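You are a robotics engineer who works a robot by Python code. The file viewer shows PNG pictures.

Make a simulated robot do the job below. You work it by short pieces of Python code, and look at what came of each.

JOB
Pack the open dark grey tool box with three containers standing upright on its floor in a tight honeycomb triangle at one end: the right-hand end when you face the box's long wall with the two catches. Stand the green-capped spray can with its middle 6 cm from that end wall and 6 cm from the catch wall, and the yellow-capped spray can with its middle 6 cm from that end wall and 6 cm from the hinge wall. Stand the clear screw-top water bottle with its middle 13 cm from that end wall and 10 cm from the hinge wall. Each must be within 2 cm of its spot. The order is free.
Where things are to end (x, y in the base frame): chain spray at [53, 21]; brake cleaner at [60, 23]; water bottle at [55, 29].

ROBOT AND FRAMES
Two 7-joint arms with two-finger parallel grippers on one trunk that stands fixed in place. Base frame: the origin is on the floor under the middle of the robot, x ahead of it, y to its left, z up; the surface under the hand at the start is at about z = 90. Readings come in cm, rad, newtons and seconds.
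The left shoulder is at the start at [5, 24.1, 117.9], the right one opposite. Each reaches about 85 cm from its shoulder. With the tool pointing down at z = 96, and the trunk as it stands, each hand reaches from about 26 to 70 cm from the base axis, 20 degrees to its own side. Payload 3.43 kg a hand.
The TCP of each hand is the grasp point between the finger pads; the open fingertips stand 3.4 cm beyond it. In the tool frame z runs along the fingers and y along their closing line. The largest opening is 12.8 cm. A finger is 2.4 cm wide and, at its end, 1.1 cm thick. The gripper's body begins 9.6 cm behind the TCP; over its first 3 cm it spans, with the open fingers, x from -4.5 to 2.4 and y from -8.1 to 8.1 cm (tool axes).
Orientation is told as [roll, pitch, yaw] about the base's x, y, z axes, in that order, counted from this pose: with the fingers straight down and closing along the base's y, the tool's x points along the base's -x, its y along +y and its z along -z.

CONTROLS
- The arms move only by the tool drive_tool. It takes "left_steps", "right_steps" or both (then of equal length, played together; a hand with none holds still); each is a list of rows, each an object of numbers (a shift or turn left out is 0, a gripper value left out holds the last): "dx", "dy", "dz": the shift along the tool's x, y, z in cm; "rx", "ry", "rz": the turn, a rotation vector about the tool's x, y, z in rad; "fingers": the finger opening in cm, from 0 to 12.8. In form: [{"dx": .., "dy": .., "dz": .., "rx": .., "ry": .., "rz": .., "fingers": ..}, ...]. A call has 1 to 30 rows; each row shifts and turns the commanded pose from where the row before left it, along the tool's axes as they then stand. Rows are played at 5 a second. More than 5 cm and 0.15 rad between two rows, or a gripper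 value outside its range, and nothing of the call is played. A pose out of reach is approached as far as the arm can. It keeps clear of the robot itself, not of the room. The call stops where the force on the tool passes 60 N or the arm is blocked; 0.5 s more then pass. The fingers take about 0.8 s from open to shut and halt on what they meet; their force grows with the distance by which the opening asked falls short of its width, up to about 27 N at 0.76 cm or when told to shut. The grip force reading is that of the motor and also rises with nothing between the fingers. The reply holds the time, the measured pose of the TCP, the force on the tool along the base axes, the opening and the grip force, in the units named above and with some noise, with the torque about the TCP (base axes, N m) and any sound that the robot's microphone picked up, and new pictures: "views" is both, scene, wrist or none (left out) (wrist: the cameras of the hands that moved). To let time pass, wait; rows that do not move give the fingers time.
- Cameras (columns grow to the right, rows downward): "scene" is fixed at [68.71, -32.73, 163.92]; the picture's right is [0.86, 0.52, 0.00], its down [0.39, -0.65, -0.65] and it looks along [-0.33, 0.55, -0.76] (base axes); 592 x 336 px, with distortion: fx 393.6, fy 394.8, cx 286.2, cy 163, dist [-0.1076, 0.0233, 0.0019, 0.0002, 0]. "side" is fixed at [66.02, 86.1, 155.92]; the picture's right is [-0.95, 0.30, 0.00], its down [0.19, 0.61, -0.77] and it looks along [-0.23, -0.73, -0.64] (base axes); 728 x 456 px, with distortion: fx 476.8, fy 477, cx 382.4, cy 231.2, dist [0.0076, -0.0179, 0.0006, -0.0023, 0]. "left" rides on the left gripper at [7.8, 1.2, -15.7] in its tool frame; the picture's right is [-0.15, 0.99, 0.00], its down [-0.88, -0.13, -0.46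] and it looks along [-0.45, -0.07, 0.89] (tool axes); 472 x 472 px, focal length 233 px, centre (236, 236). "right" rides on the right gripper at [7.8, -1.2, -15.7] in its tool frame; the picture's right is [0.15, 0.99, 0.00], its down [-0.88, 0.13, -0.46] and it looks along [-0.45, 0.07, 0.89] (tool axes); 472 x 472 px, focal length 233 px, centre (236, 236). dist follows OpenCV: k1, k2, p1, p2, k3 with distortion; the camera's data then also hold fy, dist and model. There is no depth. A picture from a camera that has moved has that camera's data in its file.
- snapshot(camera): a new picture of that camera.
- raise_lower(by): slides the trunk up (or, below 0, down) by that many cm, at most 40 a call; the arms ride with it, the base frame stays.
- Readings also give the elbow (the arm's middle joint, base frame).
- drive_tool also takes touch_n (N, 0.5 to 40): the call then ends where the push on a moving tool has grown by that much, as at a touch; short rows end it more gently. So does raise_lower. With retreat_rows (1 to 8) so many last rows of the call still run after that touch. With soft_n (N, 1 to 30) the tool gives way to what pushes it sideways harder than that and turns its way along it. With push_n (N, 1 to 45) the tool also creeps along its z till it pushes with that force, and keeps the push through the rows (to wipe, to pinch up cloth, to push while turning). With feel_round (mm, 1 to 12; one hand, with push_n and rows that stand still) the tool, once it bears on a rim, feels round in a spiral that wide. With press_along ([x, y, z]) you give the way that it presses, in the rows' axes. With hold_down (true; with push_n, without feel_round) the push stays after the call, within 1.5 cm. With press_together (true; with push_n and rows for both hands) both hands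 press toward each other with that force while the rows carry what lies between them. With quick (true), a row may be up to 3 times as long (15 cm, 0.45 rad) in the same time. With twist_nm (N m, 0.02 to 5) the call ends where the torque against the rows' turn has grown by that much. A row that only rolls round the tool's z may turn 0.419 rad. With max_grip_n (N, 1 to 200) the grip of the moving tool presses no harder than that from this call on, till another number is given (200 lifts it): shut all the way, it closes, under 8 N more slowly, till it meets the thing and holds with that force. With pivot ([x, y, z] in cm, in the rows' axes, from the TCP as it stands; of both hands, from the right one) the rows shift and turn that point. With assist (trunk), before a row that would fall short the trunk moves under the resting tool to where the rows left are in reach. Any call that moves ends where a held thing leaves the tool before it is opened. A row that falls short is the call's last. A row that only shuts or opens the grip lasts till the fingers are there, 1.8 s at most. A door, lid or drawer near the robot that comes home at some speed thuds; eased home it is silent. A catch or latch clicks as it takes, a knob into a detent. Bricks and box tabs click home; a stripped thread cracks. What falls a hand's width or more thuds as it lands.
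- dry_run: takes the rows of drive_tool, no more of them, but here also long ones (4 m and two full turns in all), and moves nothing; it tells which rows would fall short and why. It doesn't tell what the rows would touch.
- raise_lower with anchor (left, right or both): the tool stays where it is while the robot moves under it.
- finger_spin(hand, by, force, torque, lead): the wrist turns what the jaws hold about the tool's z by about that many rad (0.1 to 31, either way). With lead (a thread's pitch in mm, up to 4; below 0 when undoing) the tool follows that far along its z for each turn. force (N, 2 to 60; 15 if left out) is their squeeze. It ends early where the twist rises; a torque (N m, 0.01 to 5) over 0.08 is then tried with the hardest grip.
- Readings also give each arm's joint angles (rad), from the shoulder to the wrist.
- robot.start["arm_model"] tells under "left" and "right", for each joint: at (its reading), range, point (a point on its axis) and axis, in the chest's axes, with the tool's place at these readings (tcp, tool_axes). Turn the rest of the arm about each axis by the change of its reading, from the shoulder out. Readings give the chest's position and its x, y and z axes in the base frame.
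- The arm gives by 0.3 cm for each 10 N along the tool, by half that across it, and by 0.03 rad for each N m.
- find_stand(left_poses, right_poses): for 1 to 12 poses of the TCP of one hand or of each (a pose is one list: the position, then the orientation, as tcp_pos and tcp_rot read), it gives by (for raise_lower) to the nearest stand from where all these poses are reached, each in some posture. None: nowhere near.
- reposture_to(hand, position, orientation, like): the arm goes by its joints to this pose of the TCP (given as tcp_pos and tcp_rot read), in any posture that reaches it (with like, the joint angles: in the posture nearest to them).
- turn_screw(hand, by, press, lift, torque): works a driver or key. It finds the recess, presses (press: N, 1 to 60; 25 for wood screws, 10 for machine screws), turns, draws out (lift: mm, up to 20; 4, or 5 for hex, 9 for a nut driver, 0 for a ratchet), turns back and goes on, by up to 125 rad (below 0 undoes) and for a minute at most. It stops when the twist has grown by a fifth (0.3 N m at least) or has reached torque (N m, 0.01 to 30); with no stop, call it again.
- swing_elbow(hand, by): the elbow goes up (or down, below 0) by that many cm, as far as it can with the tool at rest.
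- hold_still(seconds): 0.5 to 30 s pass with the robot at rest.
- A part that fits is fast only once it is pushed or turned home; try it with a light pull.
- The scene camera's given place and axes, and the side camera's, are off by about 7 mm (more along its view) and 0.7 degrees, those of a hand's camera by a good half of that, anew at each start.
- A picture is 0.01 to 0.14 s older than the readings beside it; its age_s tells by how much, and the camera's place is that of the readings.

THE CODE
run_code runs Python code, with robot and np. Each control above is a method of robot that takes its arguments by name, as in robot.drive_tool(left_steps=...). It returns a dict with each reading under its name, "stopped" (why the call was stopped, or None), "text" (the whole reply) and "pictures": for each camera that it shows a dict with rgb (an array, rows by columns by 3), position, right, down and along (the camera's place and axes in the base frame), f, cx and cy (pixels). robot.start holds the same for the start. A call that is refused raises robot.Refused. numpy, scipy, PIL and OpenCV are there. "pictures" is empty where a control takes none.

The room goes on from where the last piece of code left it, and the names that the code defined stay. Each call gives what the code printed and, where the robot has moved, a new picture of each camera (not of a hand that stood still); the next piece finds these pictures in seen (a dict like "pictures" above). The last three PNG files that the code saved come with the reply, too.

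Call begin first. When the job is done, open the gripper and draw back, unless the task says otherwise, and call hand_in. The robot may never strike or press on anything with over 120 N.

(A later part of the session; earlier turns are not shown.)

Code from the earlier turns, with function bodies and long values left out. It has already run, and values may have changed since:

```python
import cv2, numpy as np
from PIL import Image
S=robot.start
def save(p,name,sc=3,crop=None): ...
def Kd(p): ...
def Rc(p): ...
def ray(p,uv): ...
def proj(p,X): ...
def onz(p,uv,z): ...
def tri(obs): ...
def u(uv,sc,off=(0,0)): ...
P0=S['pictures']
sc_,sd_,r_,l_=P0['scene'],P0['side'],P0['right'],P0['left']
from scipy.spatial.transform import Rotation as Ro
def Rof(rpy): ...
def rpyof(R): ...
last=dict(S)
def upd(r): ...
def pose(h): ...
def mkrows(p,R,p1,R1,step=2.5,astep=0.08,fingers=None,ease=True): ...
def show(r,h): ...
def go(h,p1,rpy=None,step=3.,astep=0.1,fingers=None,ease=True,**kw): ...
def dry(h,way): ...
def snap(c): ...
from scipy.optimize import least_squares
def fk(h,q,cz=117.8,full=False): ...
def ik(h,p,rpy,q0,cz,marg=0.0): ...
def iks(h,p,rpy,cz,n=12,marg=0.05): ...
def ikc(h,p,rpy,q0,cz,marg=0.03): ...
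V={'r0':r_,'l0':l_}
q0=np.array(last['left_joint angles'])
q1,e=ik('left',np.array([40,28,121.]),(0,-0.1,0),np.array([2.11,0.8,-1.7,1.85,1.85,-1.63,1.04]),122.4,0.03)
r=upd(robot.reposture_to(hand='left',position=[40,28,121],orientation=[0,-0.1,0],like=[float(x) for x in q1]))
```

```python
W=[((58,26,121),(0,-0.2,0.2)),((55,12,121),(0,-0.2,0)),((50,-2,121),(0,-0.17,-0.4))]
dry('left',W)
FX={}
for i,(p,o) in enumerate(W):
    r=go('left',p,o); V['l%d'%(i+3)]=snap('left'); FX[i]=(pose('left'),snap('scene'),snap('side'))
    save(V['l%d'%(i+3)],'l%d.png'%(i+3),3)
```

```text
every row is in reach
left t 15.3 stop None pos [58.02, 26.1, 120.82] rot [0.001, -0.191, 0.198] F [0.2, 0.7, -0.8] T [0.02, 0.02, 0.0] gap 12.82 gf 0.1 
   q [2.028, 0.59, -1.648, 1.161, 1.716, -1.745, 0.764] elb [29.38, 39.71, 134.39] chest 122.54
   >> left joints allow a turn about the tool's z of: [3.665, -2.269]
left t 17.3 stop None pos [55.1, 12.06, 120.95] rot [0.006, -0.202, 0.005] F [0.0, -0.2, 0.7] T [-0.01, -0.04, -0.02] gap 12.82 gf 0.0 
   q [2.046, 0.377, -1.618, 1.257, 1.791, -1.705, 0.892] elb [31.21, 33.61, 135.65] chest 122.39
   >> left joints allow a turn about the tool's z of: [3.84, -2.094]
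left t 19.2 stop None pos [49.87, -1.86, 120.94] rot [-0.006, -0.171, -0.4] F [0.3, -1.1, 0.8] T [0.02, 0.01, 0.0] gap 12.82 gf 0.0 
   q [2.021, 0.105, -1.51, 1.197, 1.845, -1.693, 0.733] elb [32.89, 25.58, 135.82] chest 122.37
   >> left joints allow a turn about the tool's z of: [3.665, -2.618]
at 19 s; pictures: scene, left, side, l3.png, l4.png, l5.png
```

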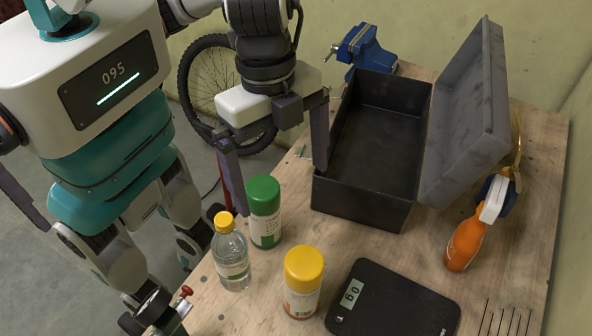

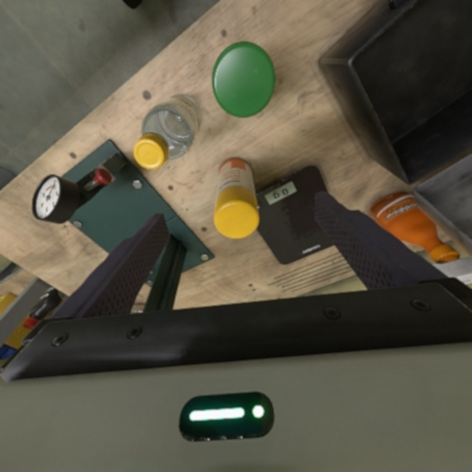

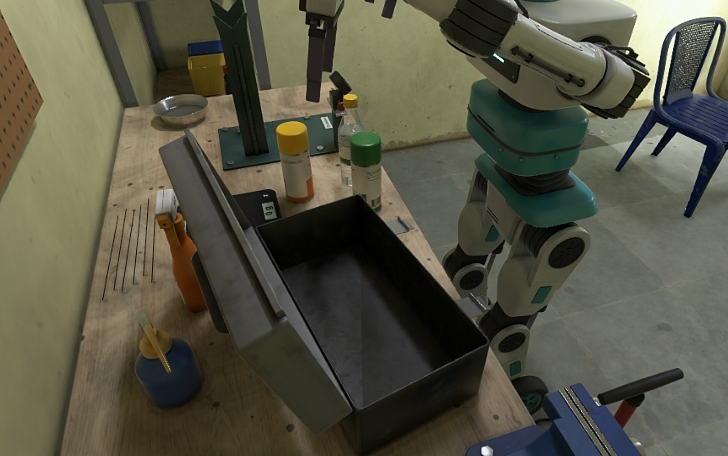

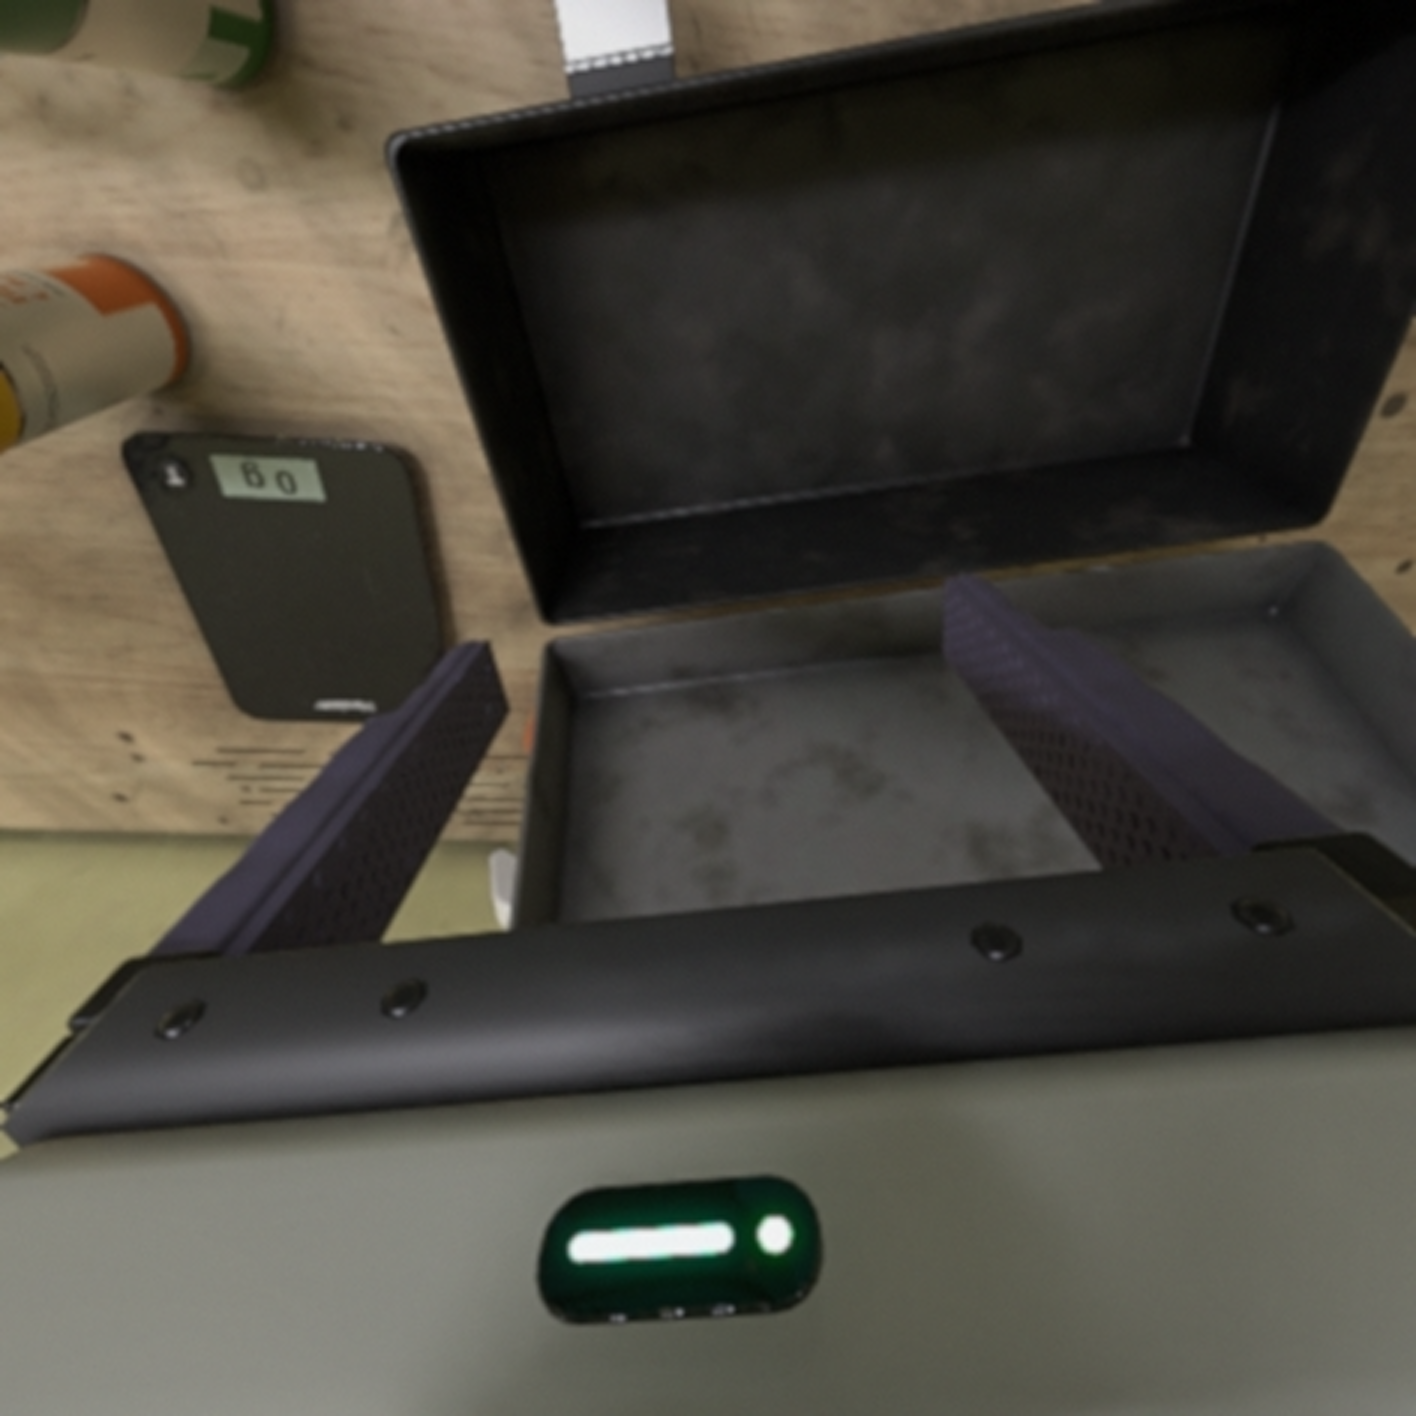

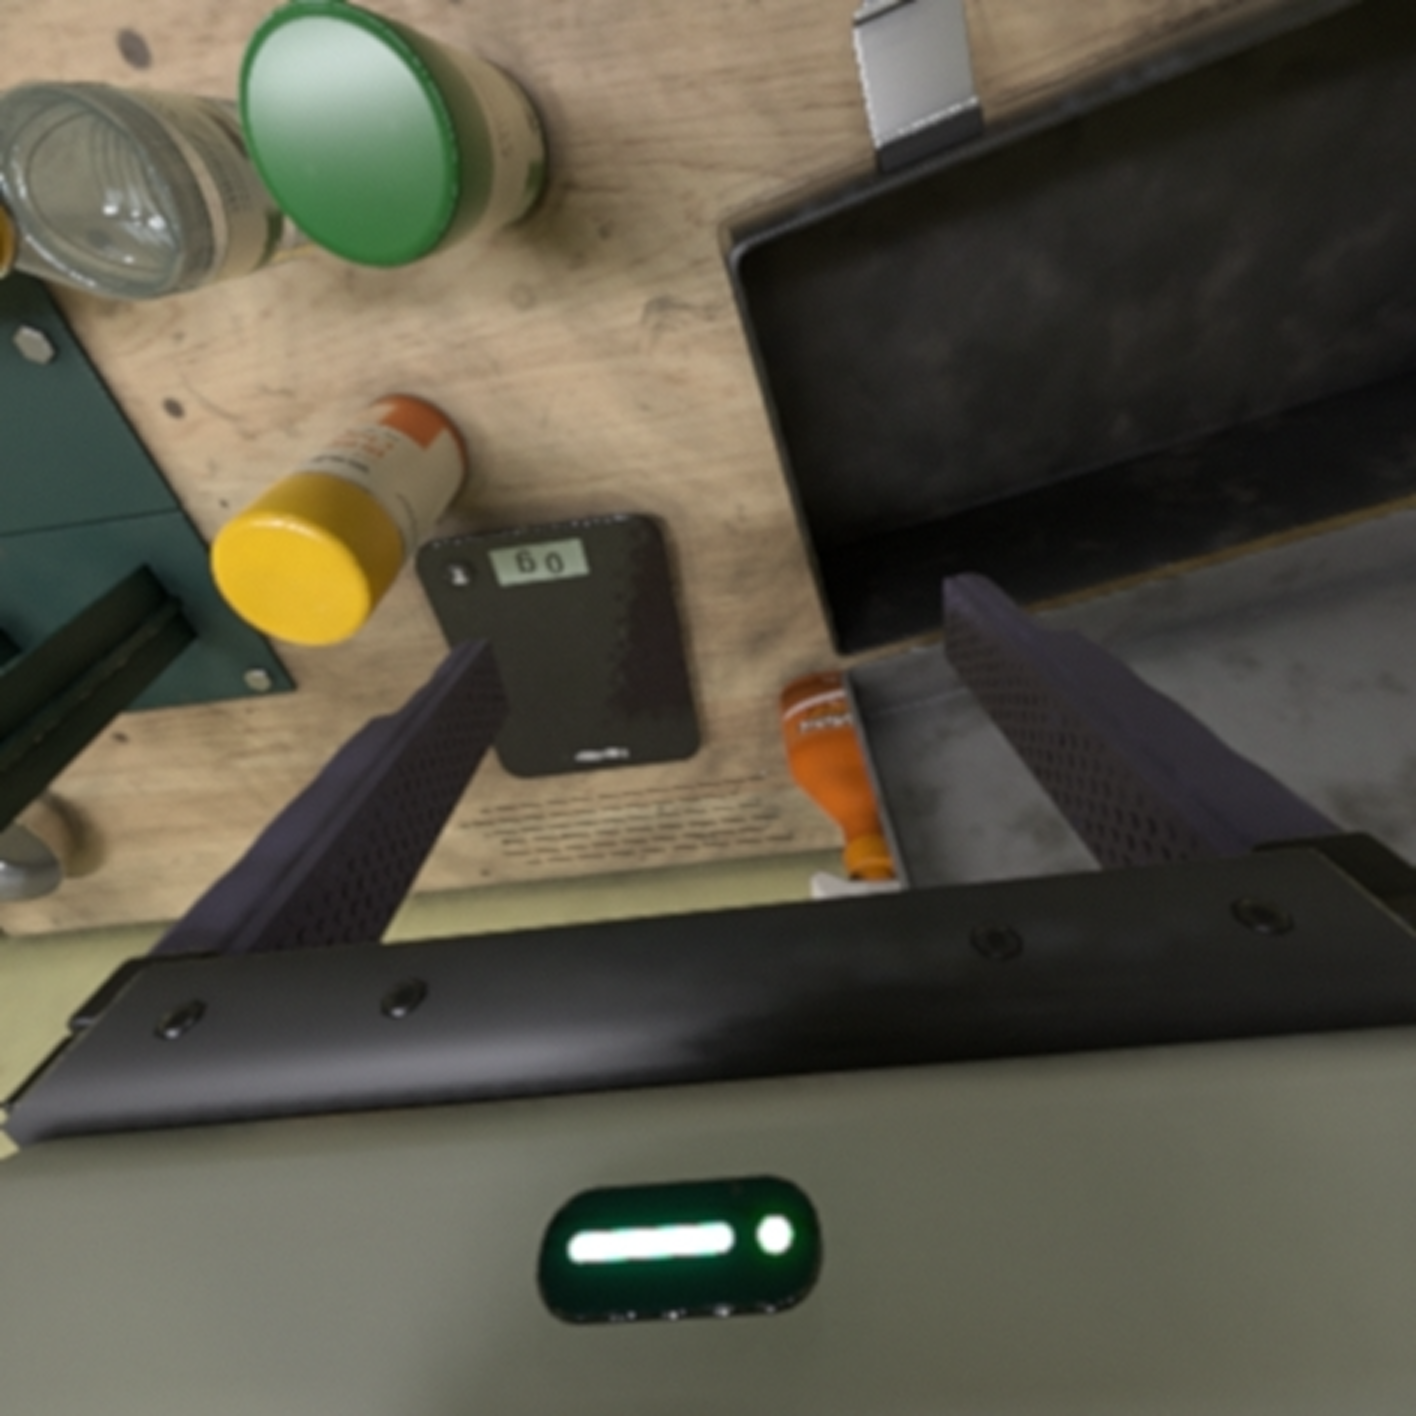

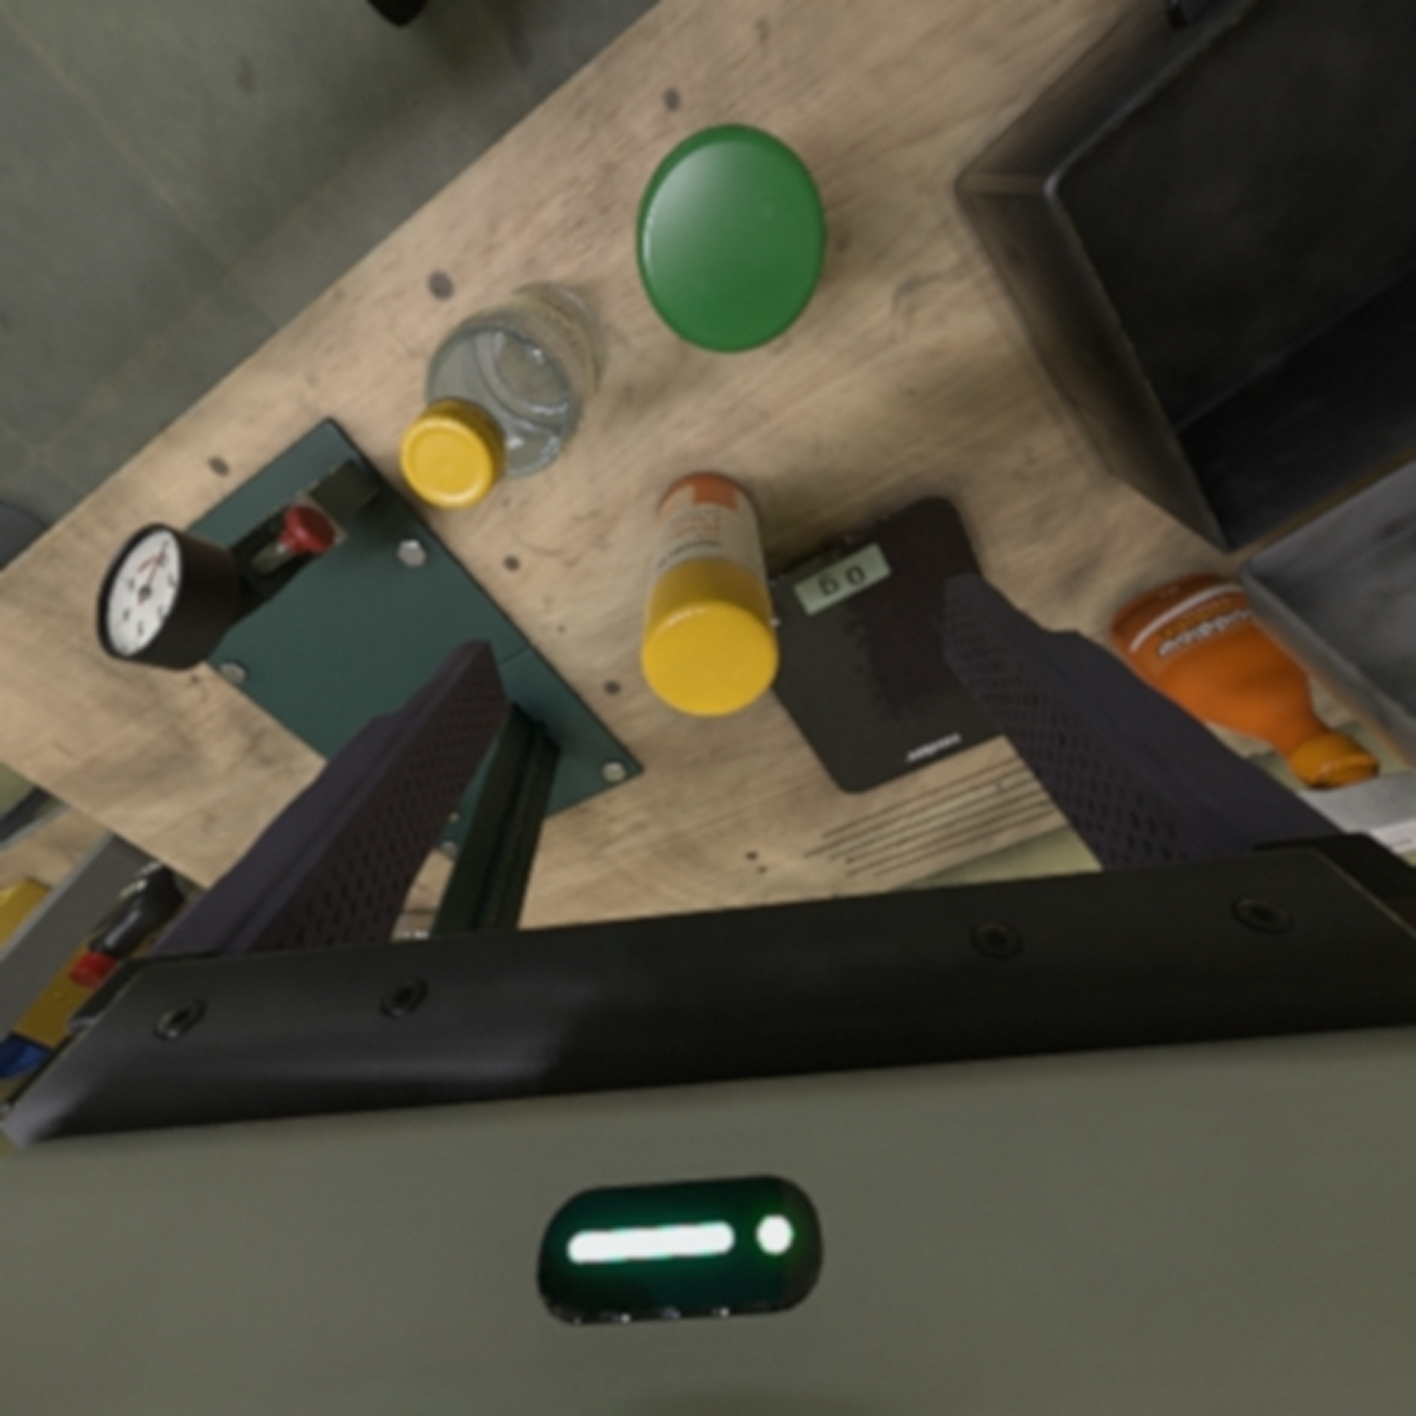

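```python
V['scene']=sc_;V['side']=sd_
OB={
'K1':dict(scene=(611,836),r0=(695,506),r2=(547,228),r3=(814,431),l4=(134,48),l5=(441,285)),
'K2':dict(scene=(739,672),r0=(917,542),r2=(806,276),r3=(1027,467),l0=(254,511),l5=(672,99)),
'K3':dict(scene=(663,951),r0=(618,605),r2=(477,357),r3=(731,524)),
'K4':dict(r0=(566,689),r2=(436,462),l4=(174,408),l5=(512,563)),
'K5':dict(r0=(553,820),r3=(657,717),l5=(613,688),side=(647,428)),
'K6':dict(r0=(402,460),r2=(202,165),r3=(532,384),l5=(219,466)),
'K7':dict(r0=(1203,568),r2=(1139,311),r3=(1306,494),l0=(586,435),scene=(860,488),side=(1072,648)),
'K8':dict(l0=(1221,406),side=(1240,1043)),
'B1':dict(r2=(350,390),l4=(35,344),l5=(412,553),side=(799,369)),
'B2':dict(r3=(604,770),l4=(258,679),l5=(614,771),side=(575,406)),
'D1':dict(l3=(210,455),l4=(489,549),l5=(794,584),scene=(1020,910)),
'D2':dict(l3=(318,457),l4=(581,538),l5=(877,544),r2=(725,650),scene=(1059,836)),
'D3':dict(l3=(326,501),l4=(589,574),l5=(890,572),r2=(720,676),scene=(1093,850)),
'D4':dict(l3=(223,496),l4=(500,586),l5=(808,614),scene=(1054,930)),
'catchR':dict(scene=(944,522),side=(897,488),r2=(967,557),r3=(1172,712),l3=(396,141),l4=(735,249),l5=(1050,185),l0=(510,716)),
'hingeR':dict(scene=(1240,603),side=(641,568),l3=(548,622),l4=(838,654),l5=(1229,549)),
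'catchL':dict(scene=(1068,203),side=(1222,853),l0=(1299,469)),
'hingeL':dict(scene=(1297,252),side=(893,1024),l3=(1322,520)),
'green':dict(scene=(788,560),side=(914,348),r2=(796,470),r3=(1075,675),l4=(345,135),l5=(730,243)),
'yellow':dict(scene=(912,781),side=(729,320),r2=(581,686),r3=(849,820),l4=(285,583),l5=(709,665)),
'bottle':dict(scene=(672,654),side=(876,243),r0=(750,748),r2=(522,465),r3=(894,696),l5=(447,462)),
}
def camof(n): return {'sc':'scene','si':'side'}.get(n[:2], 'left' if n[0]=='l' else 'right')
def uvof(n,uv): return u(uv,2.5 if n=='side' else 3)
def corr(p,c):
    q=dict(p);R=Rc(p);q['position']=np.array(p['position'])+R.T@c[:3]
    R2=Ro.from_rotvec(c[3:6]).as_matrix()@R;q['right'],q['down'],q['along']=R2;return q
CN=['scene','side','left','right'];names=list(OB)
def toolcam(h):
    p=P0[h];t=np.array(S[h+'_tcp_pos']);R=Rof(S[h+'_tcp_rot']);q=dict(p)
    q['position']=R.T@(p['position']-t)
    for k in('right','down','along'):q[k]=R.T@p[k]
    return q
TC={h:toolcam(h) for h in('left','right')}
TIP={'left':[((1.2,-6.4,3.4),(488,641)),((-1.2,-6.4,3.4),(509,708)),((1.2,6.4,3.4),(946,580)),((-1.2,6.4,3.4),(945,652))],'right':[((1.2,-6.4,3.4),(496,577)),((-1.2,-6.4,3.4),(495,648)),((1.2,6.4,3.4),(946,646)),((-1.2,6.4,3.4),(923,712))]}
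for h in TIP:
    for X,uv in TIP[h]: print(h,proj(TC[h],X)[0]-u(uv,3))
X0=np.array([tri([(V[n],uvof(n,uv)) for n,uv in OB[k].items()])[0] for k in names])
views=[n for n in V if n not in('scene','side')]
def res(x,verb=False):
    C=dict(zip(CN,x[:24].reshape(4,6)));X=x[24:24+3*len(names)].reshape(-1,3);E=dict(zip(views,x[24+3*len(names):].reshape(-1,6)));out=[]
    VV={n:corr(V[n],C[camof(n)]+E.get(n,0)) for n in V}
    for k,Xk in zip(names,X):
        w=1/1.2 if k in('green','yellow','bottle') or k[:3] in('cat','hin') else 1/0.6
        for n,uv in OB[k].items():
            e=proj(VV[n],Xk)[0]-uvof(n,uv);out+=list(e*w)
            if verb and np.abs(e).max()>1.5:print('  res',k,n,e)
    for h in TIP:
        for Xt,uv in TIP[h]: out+=list((proj(corr(TC[h],C[h]),Xt)[0]-u(uv,3))/2.)
    for c in CN:
        s=1 if c[0]=='s' else .55
        out+=list(C[c][:3]/(.6*s))+list(C[c][3:]/(.01*s))
    for n in views: out+=list(E[n][:3]/.06)+list(E[n][3:]/.002)
    kz=[X[i,2] for i,k in enumerate(names) if k[0]=='K'];out+=list((np.array(kz)-np.mean(kz))/.05)
    return np.array(out)
s=least_squares(res,np.r_[np.zeros(24),X0.ravel(),np.zeros(6*len(views))],loss='soft_l1',x_scale='jac')
res(s.x,True);CAL=dict(zip(CN,s.x[:24].reshape(4,6)));PT=dict(zip(names,s.x[24:24+3*len(names)].reshape(-1,3)))
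for c in CN:print(c,CAL[c][:3],np.degrees(CAL[c][3:]))
for k in names:print(k,PT[k])
```

```text
left [-1.    0.85]
left [-0.48  2.42]
left [-6.8   0.52]
left [-6.31  2.46]
right [-2.63  2.71]
right [-2.44  5.07]
right [-4.98  0.73]
right [-4.91  2.64]
  res catchR l0 [-31.14   9.45]
scene [-0.22  0.17  0.25] [-0.73 -0.77 -0.12]
side [-0.35  0.33 -0.19] [ 0.36 -0.43 -0.49]
left [-0.18  0.06  0.46] [0.04 0.2  0.4 ]
right [-0.33  0.07  0.1 ] [ 0.42 -0.01  0.41]
K1 [ 37.55 -11.71  89.58]
K2 [37.6   3.45 89.59]
K3 [ 45.12 -16.14  89.58]
K4 [ 52.39 -19.34  89.58]
K5 [ 64.71 -19.65  89.58]
K6 [ 37.58 -30.79  89.59]
K7 [36.27 23.4  89.59]
K8 [39.64 57.58 89.59]
B1 [ 48.05 -23.98  90.75]
B2 [ 71.15 -24.01  90.74]
D1 [63.26 -3.11 91.43]
D2 [63.42  2.96 91.09]
D3 [65.81  2.95 91.49]
D4 [65.78 -3.22 91.58]
catchR [ 47.94  14.37 101.5 ]
hingeR [ 67.69  18.14 101.91]
catchL [ 40.39  52.87 102.08]
hingeL [ 60.15  56.86 102.01]
green [ 42.91   2.88 107.05]
yellow [ 56.56  -6.17 107.25]
bottle [ 43.    -8.12 111.18]
at 19 s; pictures: none, as the robot has not moved
```

```python
del OB['catchR']['l0']
s=least_squares(res,s.x,loss='soft_l1',x_scale='jac')
res(s.x,True);CAL=dict(zip(CN,s.x[:24].reshape(4,6)));PT=dict(zip(names,s.x[24:24+3*len(names)].reshape(-1,3)))
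for c in CN:print(c,CAL[c][:3],np.degrees(CAL[c][3:]))
for k in names[-7:]+['K1']:print(k,PT[k])
def C(p,c): return corr(p,CAL[c])
def circ(c,r,z,n=60):
    a=np.linspace(0,2*np.pi,n);return np.c_[c[0]+r*np.cos(a),c[1]+r*np.sin(a),np.full(n,z)]
def overlay(p,cam,curves,sc=4,crop=None,gamma=1.0):
    q=C(p,cam);im=p['rgb'];off=np.zeros(2)
    if crop: im=im[crop[1]:crop[3],crop[0]:crop[2]];off=np.array(crop[:2])
    im=(255*(im/255.)**gamma).astype(np.uint8)
    im=np.ascontiguousarray(cv2.resize(im,None,fx=sc,fy=sc,interpolation=cv2.INTER_CUBIC))
    for cv in curves:
        uv=(proj(q,cv)-off+.5)*sc-.5
        cv2.polylines(im,[np.round(uv*8).astype(np.int32)],False,(255,0,255),1,cv2.LINE_AA,3)
    return im
TZ=PT['K1'][2]
cur=[]
for k in('green','yellow'):
    cur+=[circ(PT[k],3.2,z) for z in(TZ,PT[k][2]-.3,PT[k][2]-5)]
cur+=[circ(PT['bottle'],1.5,PT['bottle'][2]),circ(PT['bottle'],3.2,TZ+1),circ(PT['bottle'],3.2,104)]
Image.fromarray(overlay(sc_,'scene',cur,7,(190,160,350,330))).save('a.png')
Image.fromarray(overlay(sd_,'side',cur,8,(260,80,400,220))).save('b.png')
Image.fromarray(overlay(V['l5'],'left',cur,5,(110,20,300,260))).save('c.png')
```

```text
scene [-0.21  0.18  0.31] [-0.74 -0.75 -0.11]
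side [-0.35  0.26 -0.22] [ 0.39 -0.44 -0.47]
left [-0.18  0.06  0.48] [0.   0.19 0.41]
right [-0.33  0.09  0.09] [ 0.4  -0.04  0.4 ]
catchR [ 47.93  14.31 101.7 ]
hingeR [ 67.65  18.13 101.93]
catchL [ 40.35  52.85 102.1 ]
hingeL [ 60.12  56.83 102.  ]
green [ 42.91   2.89 107.08]
yellow [ 56.54  -6.16 107.27]
bottle [ 43.    -8.11 111.2 ]
K1 [ 37.55 -11.69  89.6 ]
at 19 s; pictures: a.png, b.png, c.png
```

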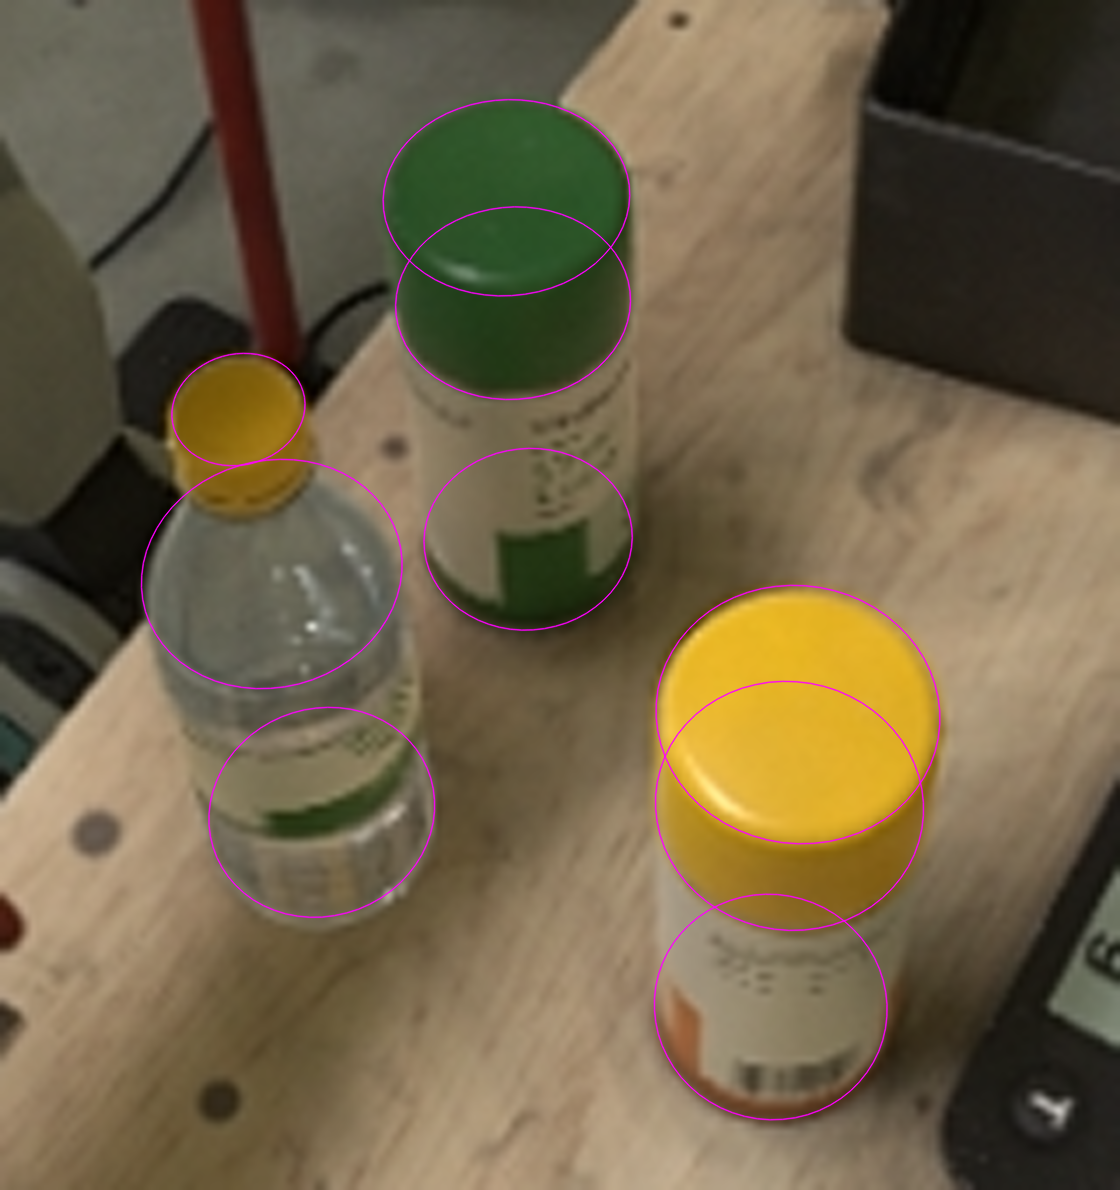

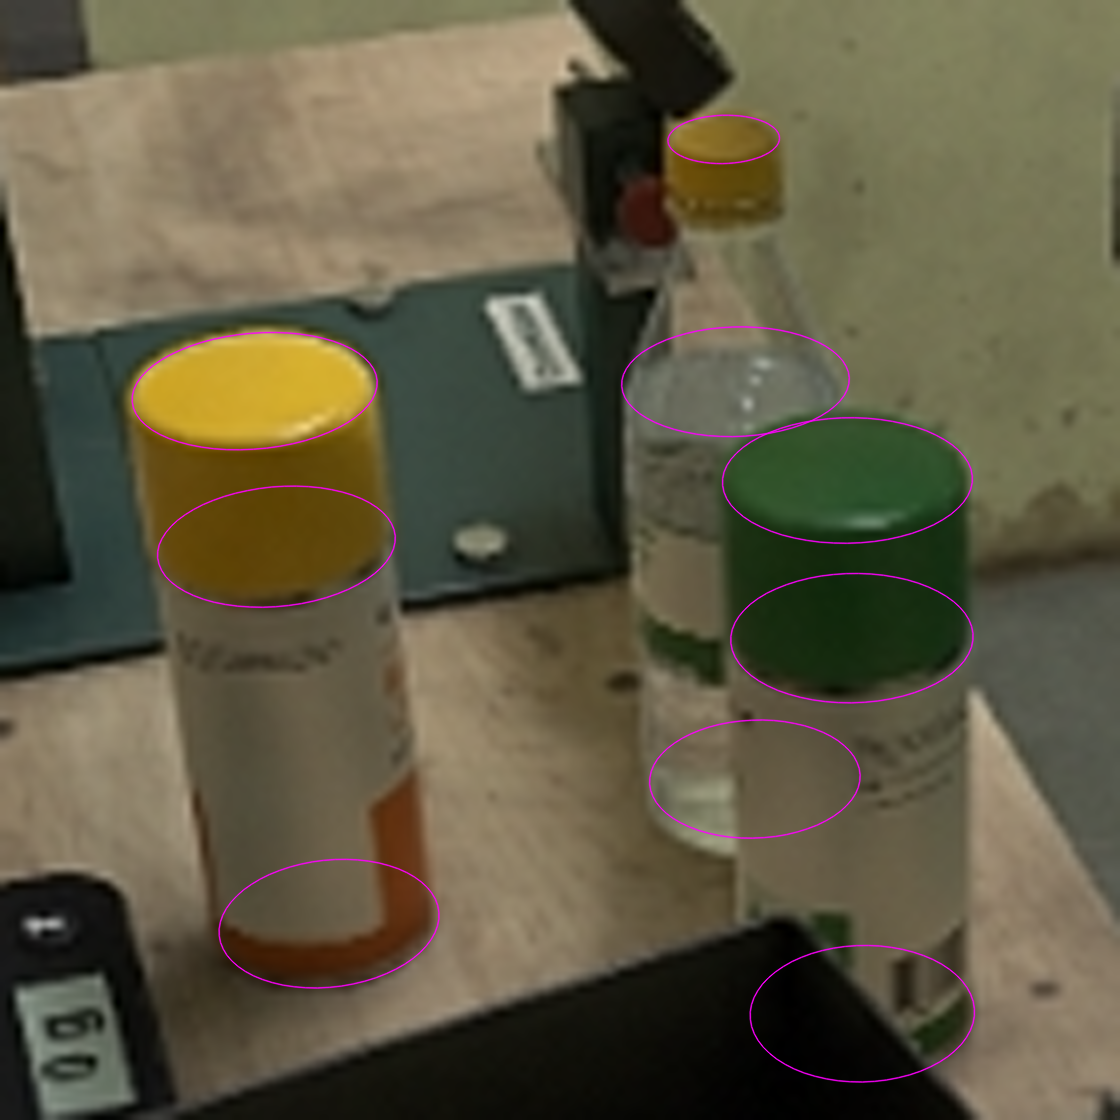

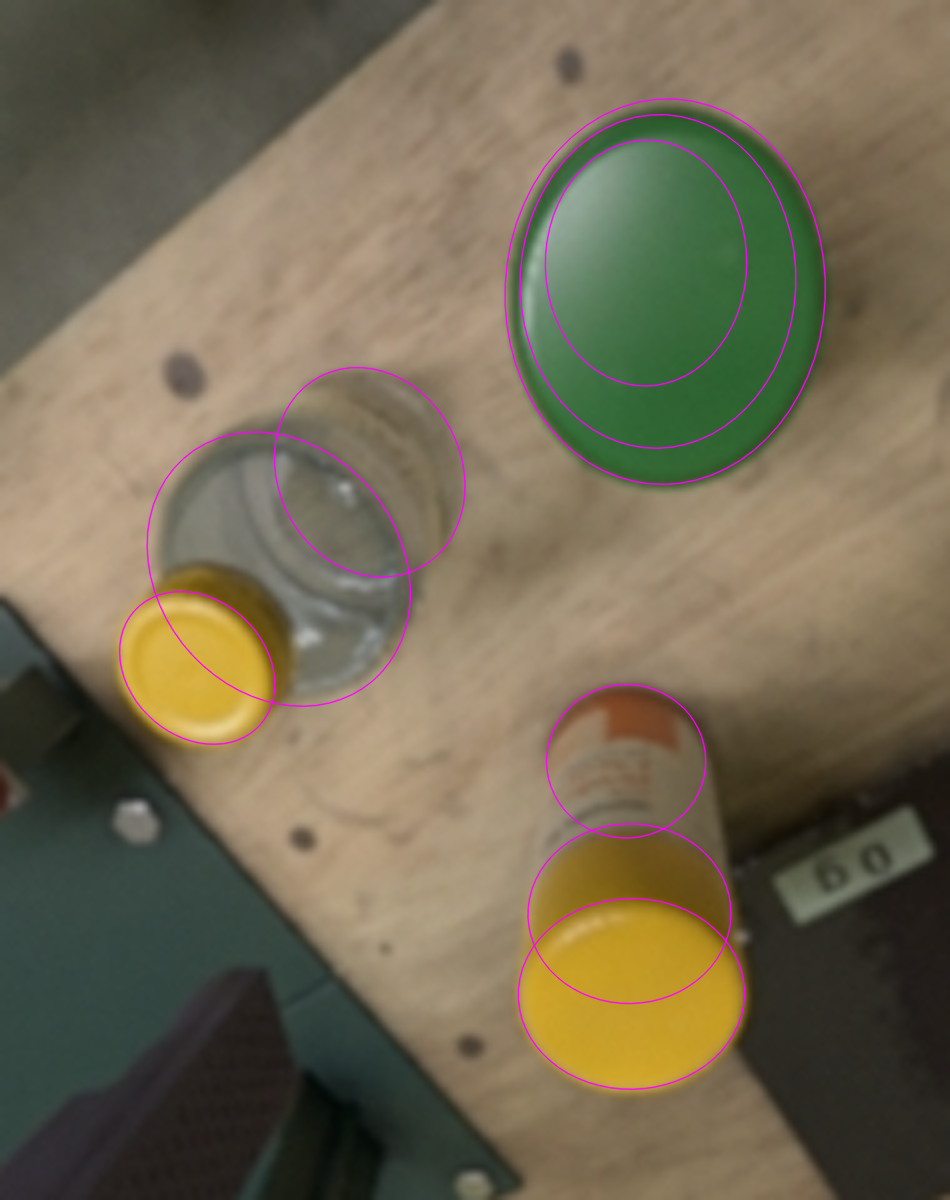

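```python
tc=C(TC['left'],'left')
for uv in [(946,580),(975,575),(1045,628),(1080,632),(1150,685),(1230,755),(1340,835),(1250,848),(488,641),(455,645),(395,712),(372,719),(300,790),(215,880),(150,955)]:
    o,v=ray(tc,u(uv,3));print(uv,o+v*(1.2-o[0])/v[0])
Y=np.array([56.55,-6.15]);oy=(0,-0.17,-0.4)
YT=np.array([60.4,22.9]);BY=0.194
dry('left',[((*Y,114),oy),((*Y,101),oy),((*Y,116.5),oy),((*YT,116.5),(0,-0.17,BY)),((*YT,101),(0,-0.17,BY))])
save(seen['scene'],'a.png',6,(190,0,360,230))
```

```text
(946, 580) [1.2  6.46 3.15]
(975, 575) [1.2  7.26 3.24]
(1045, 628) [ 1.2   7.41 -0.88]
(1080, 632) [ 1.2   7.96 -1.32]
(1150, 685) [ 1.2   7.97 -3.97]
(1230, 755) [ 1.2   7.83 -6.37]
(1340, 835) [ 1.2   7.91 -8.31]
(1250, 848) [ 1.2   6.8  -8.37]
(488, 641) [ 1.2  -6.37  3.18]
(455, 645) [ 1.2  -7.35  3.22]
(395, 712) [ 1.2  -7.39 -0.93]
(372, 719) [ 1.2  -7.84 -1.15]
(300, 790) [ 1.2  -7.99 -4.05]
(215, 880) [ 1.2  -8.   -6.63]
(150, 955) [ 1.2  -7.9  -8.21]
every row is in reach
at 19 s; pictures: scene, side, a.png
```

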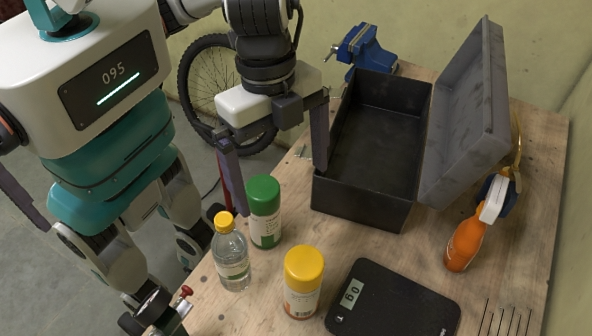

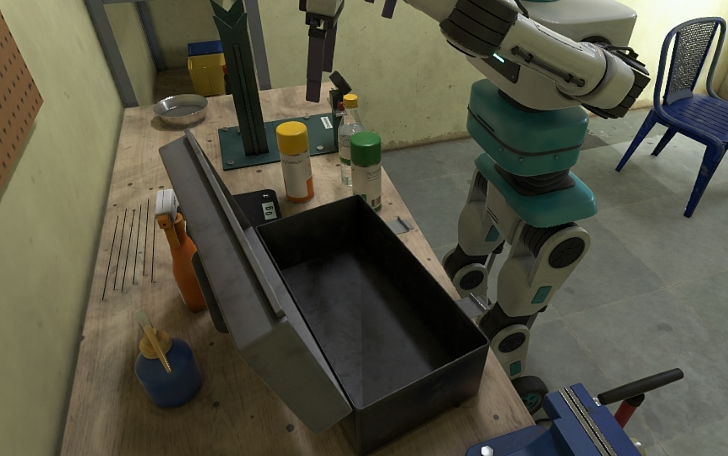

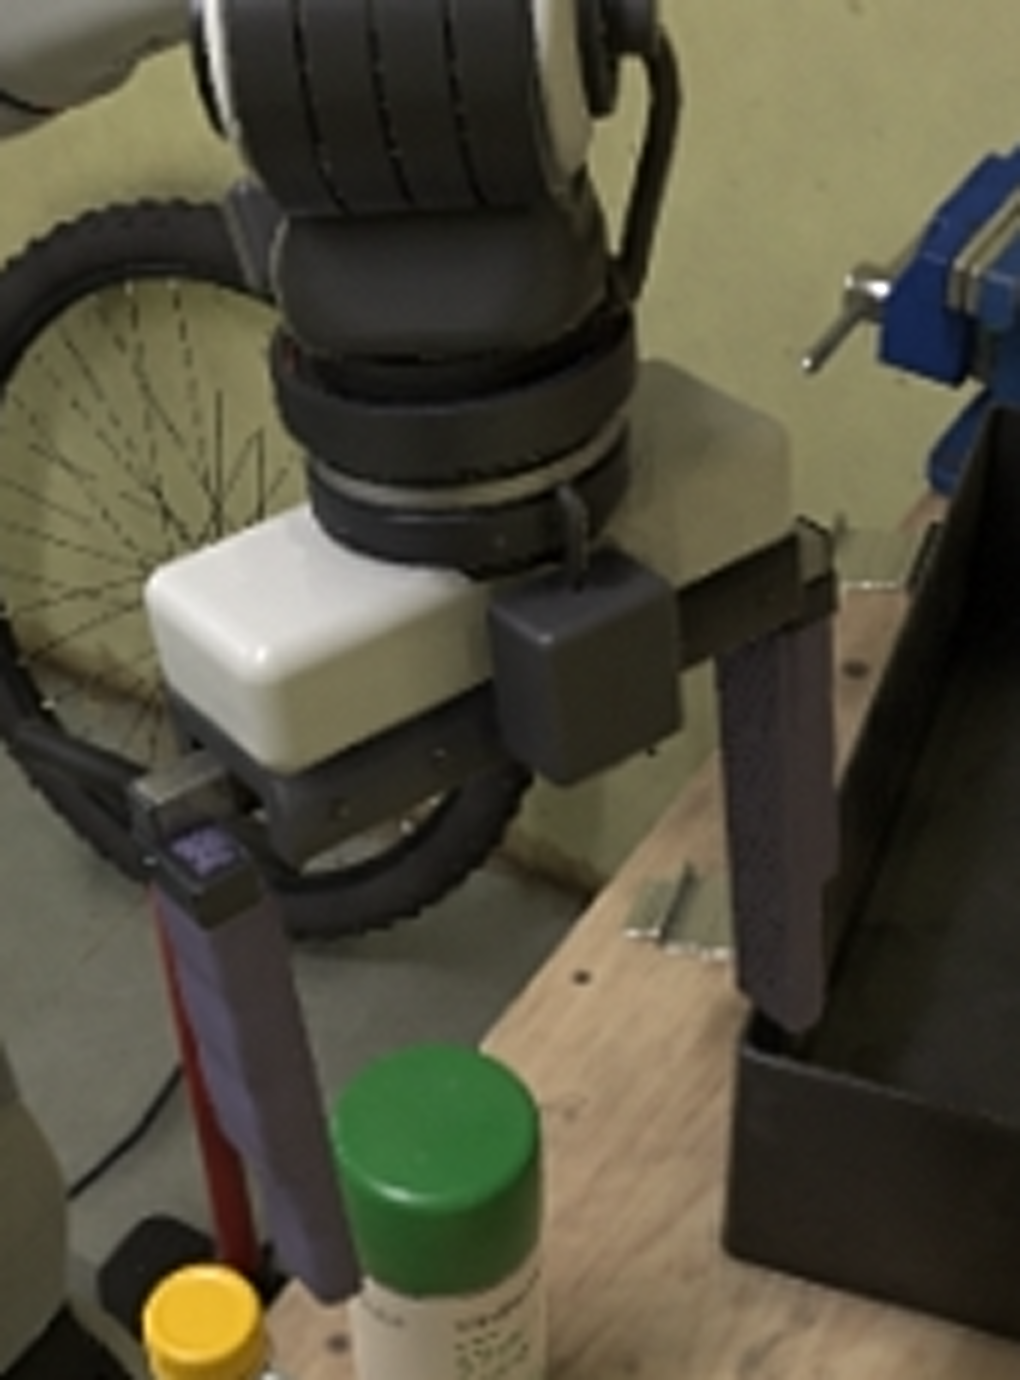

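```python
def fine(h,p,rpy,tol=0.12,n=2,**kw):
    for i in range(n):
        if np.linalg.norm(np.array(last[h+'_tcp_pos'])-p)>tol or np.abs(np.array(last[h+'_tcp_rot'])-rpy).max()>0.008:
            go(h,p,rpy,ease=False,**kw)
go('left',(*Y,113),oy,fingers=10.0)
fine('left',(*Y,113),oy)
p=snap('left');V['l6']=p
cur=[circ(Y,3.25,z) for z in(TZ,107.0,102.5)]
Image.fromarray(overlay(p,'left',cur,3)).save('a.png')
```

```text
left t 20.9 stop None pos [56.65, -6.34, 113.06] rot [0.0, -0.173, -0.401] F [-1.0, 0.3, 0.5] T [0.02, 0.01, 0.02] gap 9.99 gf 0.2 
   q [1.869, -0.124, -1.606, 0.817, 1.747, -1.574, 0.548] elb [34.53, 18.15, 131.19] chest 122.33
   >> left joints allow a turn about the tool's z of: [3.491, -2.443]
left t 21.3 stop None pos [56.41, -5.98, 113.12] rot [0.002, -0.175, -0.401] F [0.5, -0.1, -0.7] T [-0.01, 0.02, 0.02] gap 9.99 gf 0.0 
   q [1.871, -0.112, -1.604, 0.836, 1.744, -1.573, 0.553] elb [33.94, 18.34, 131.28] chest 122.33
   >> left joints allow a turn about the tool's z of: [3.491, -2.443]
left t 21.9 stop None pos [56.57, -6.32, 112.94] rot [-0.002, -0.162, -0.4] F [0.0, 0.1, -0.8] T [-0.02, 0.03, 0.0] gap 9.99 gf 0.1 
   q [1.866, -0.136, -1.604, 0.787, 1.749, -1.585, 0.529] elb [34.22, 17.62, 131.09] chest 122.33
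   >> left joints allow a turn about the tool's z of: [3.491, -2.443]
at 22 s; pictures: scene, left, side, a.png
```

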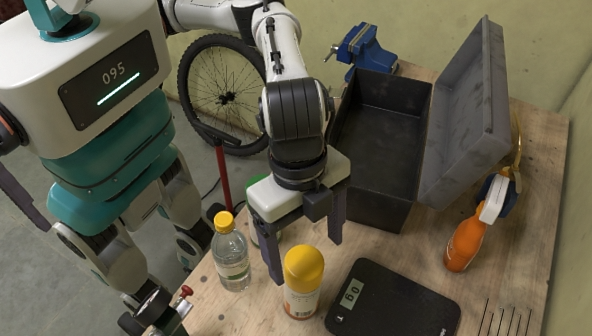

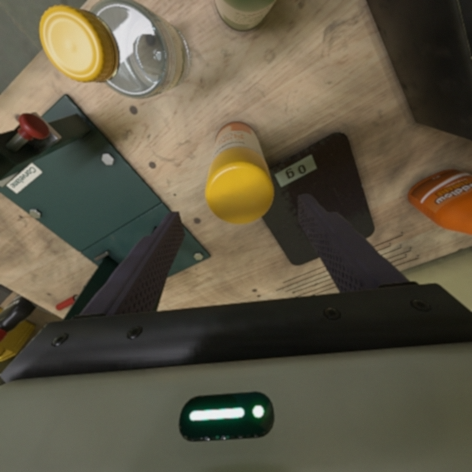

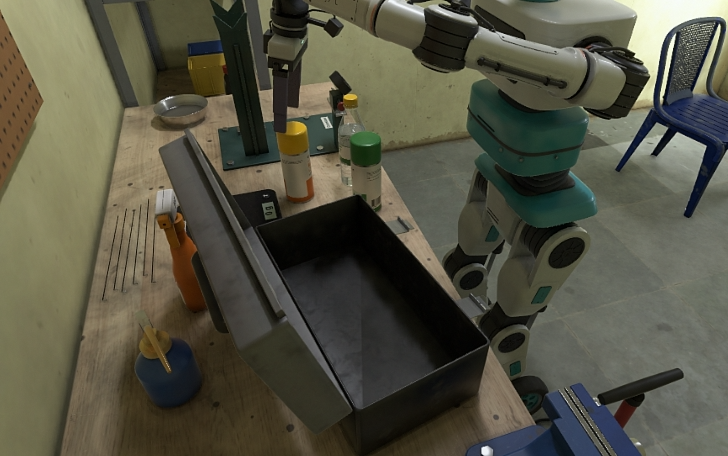

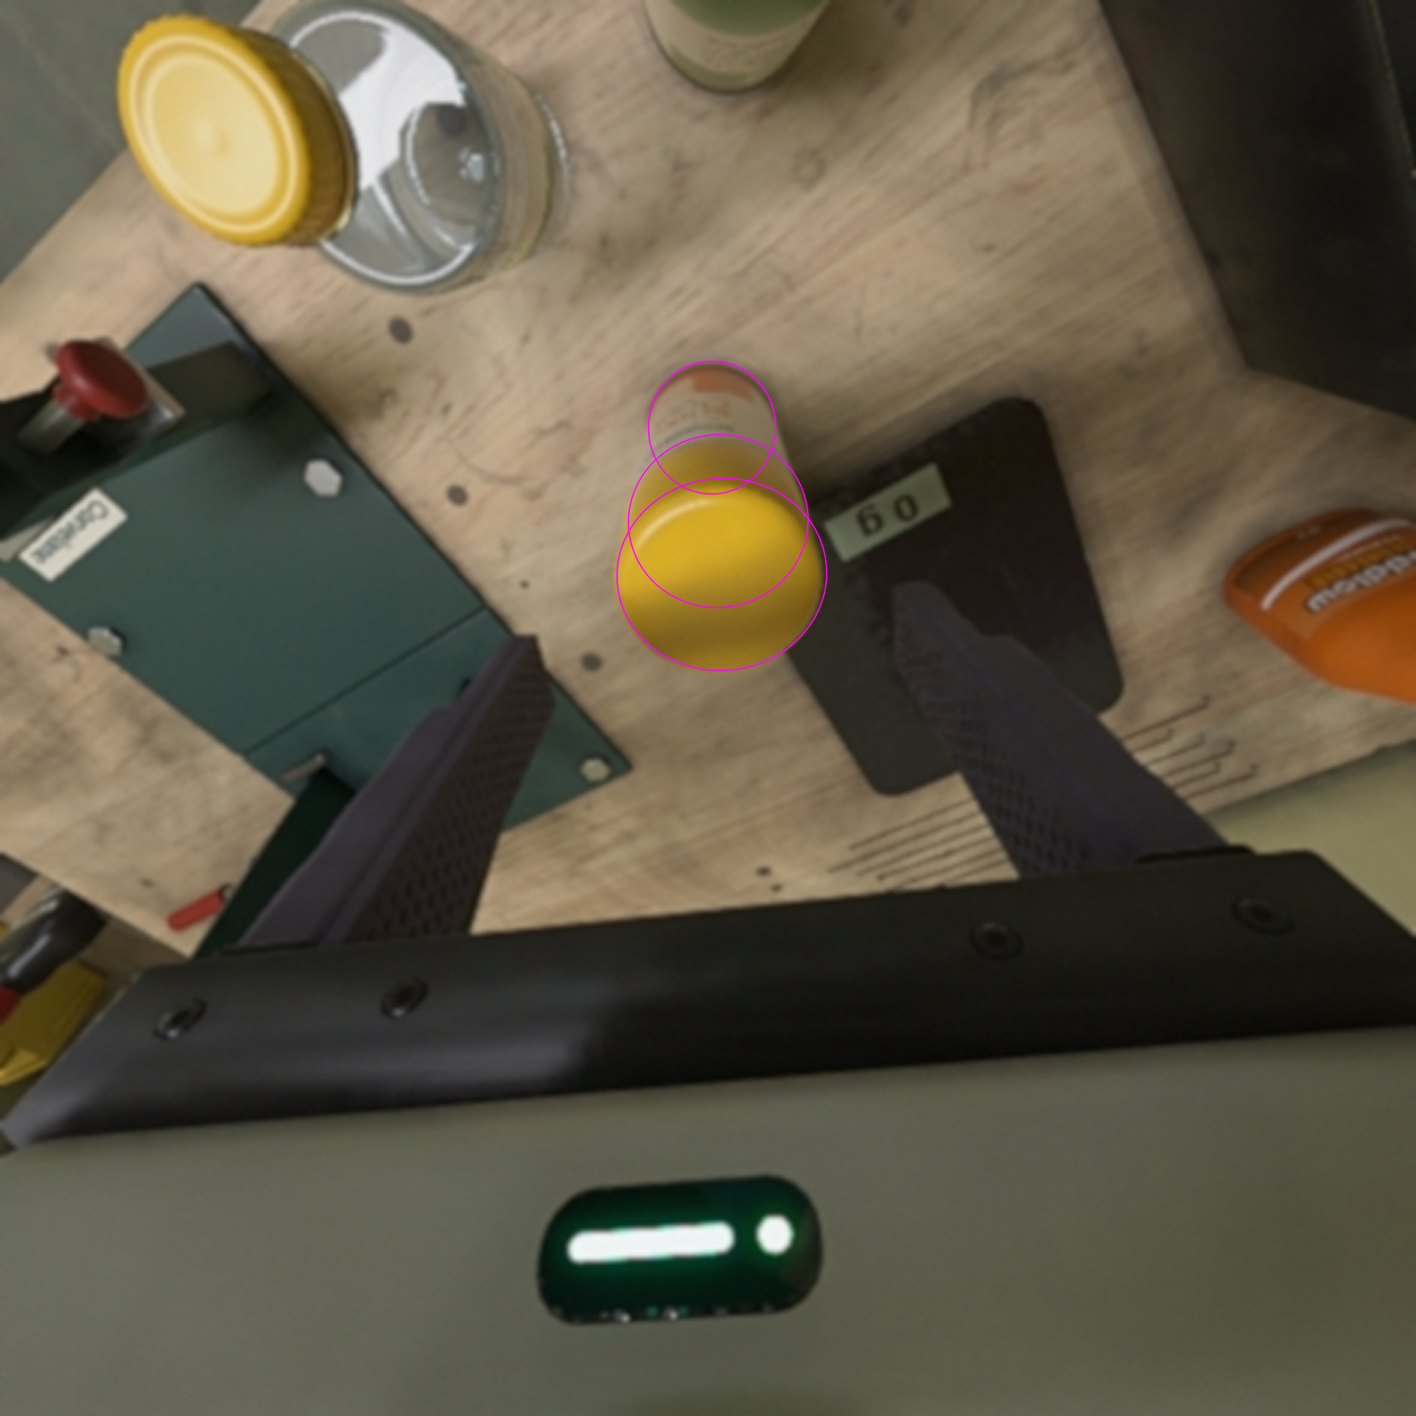

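```python
go('left',(*Y,100.8),oy,step=2,touch_n=6)
r=upd(robot.hold_still(seconds=0.6));show(r,'left');F0=np.array(r['left_force'])
p=snap('left');Image.fromarray(overlay(p,'left',cur,3)).save('a.png')
```

```text
left t 27.3 stop None pos [56.67, -6.26, 100.87] rot [0.001, -0.175, -0.402] F [-0.1, -0.8, 0.2] T [-0.04, -0.03, -0.02] gap 9.99 gf 0.2 
   q [1.691, -0.07, -1.731, 0.97, 1.66, -1.361, 0.637] elb [35.61, 19.89, 125.9] chest 122.43
   >> left joints allow a turn about the tool's z of: [3.491, -2.269]
left t 27.9 stop None pos [56.67, -6.23, 100.84] rot [0.001, -0.175, -0.402] F [-0.3, 0.2, -0.1] T [-0.02, 0.02, -0.01] gap 9.99 gf 0.0 
   q [1.689, -0.07, -1.73, 0.97, 1.66, -1.361, 0.637] elb [35.61, 19.89, 125.9] chest 122.43
at 28 s; pictures: scene, left, side, a.png
```

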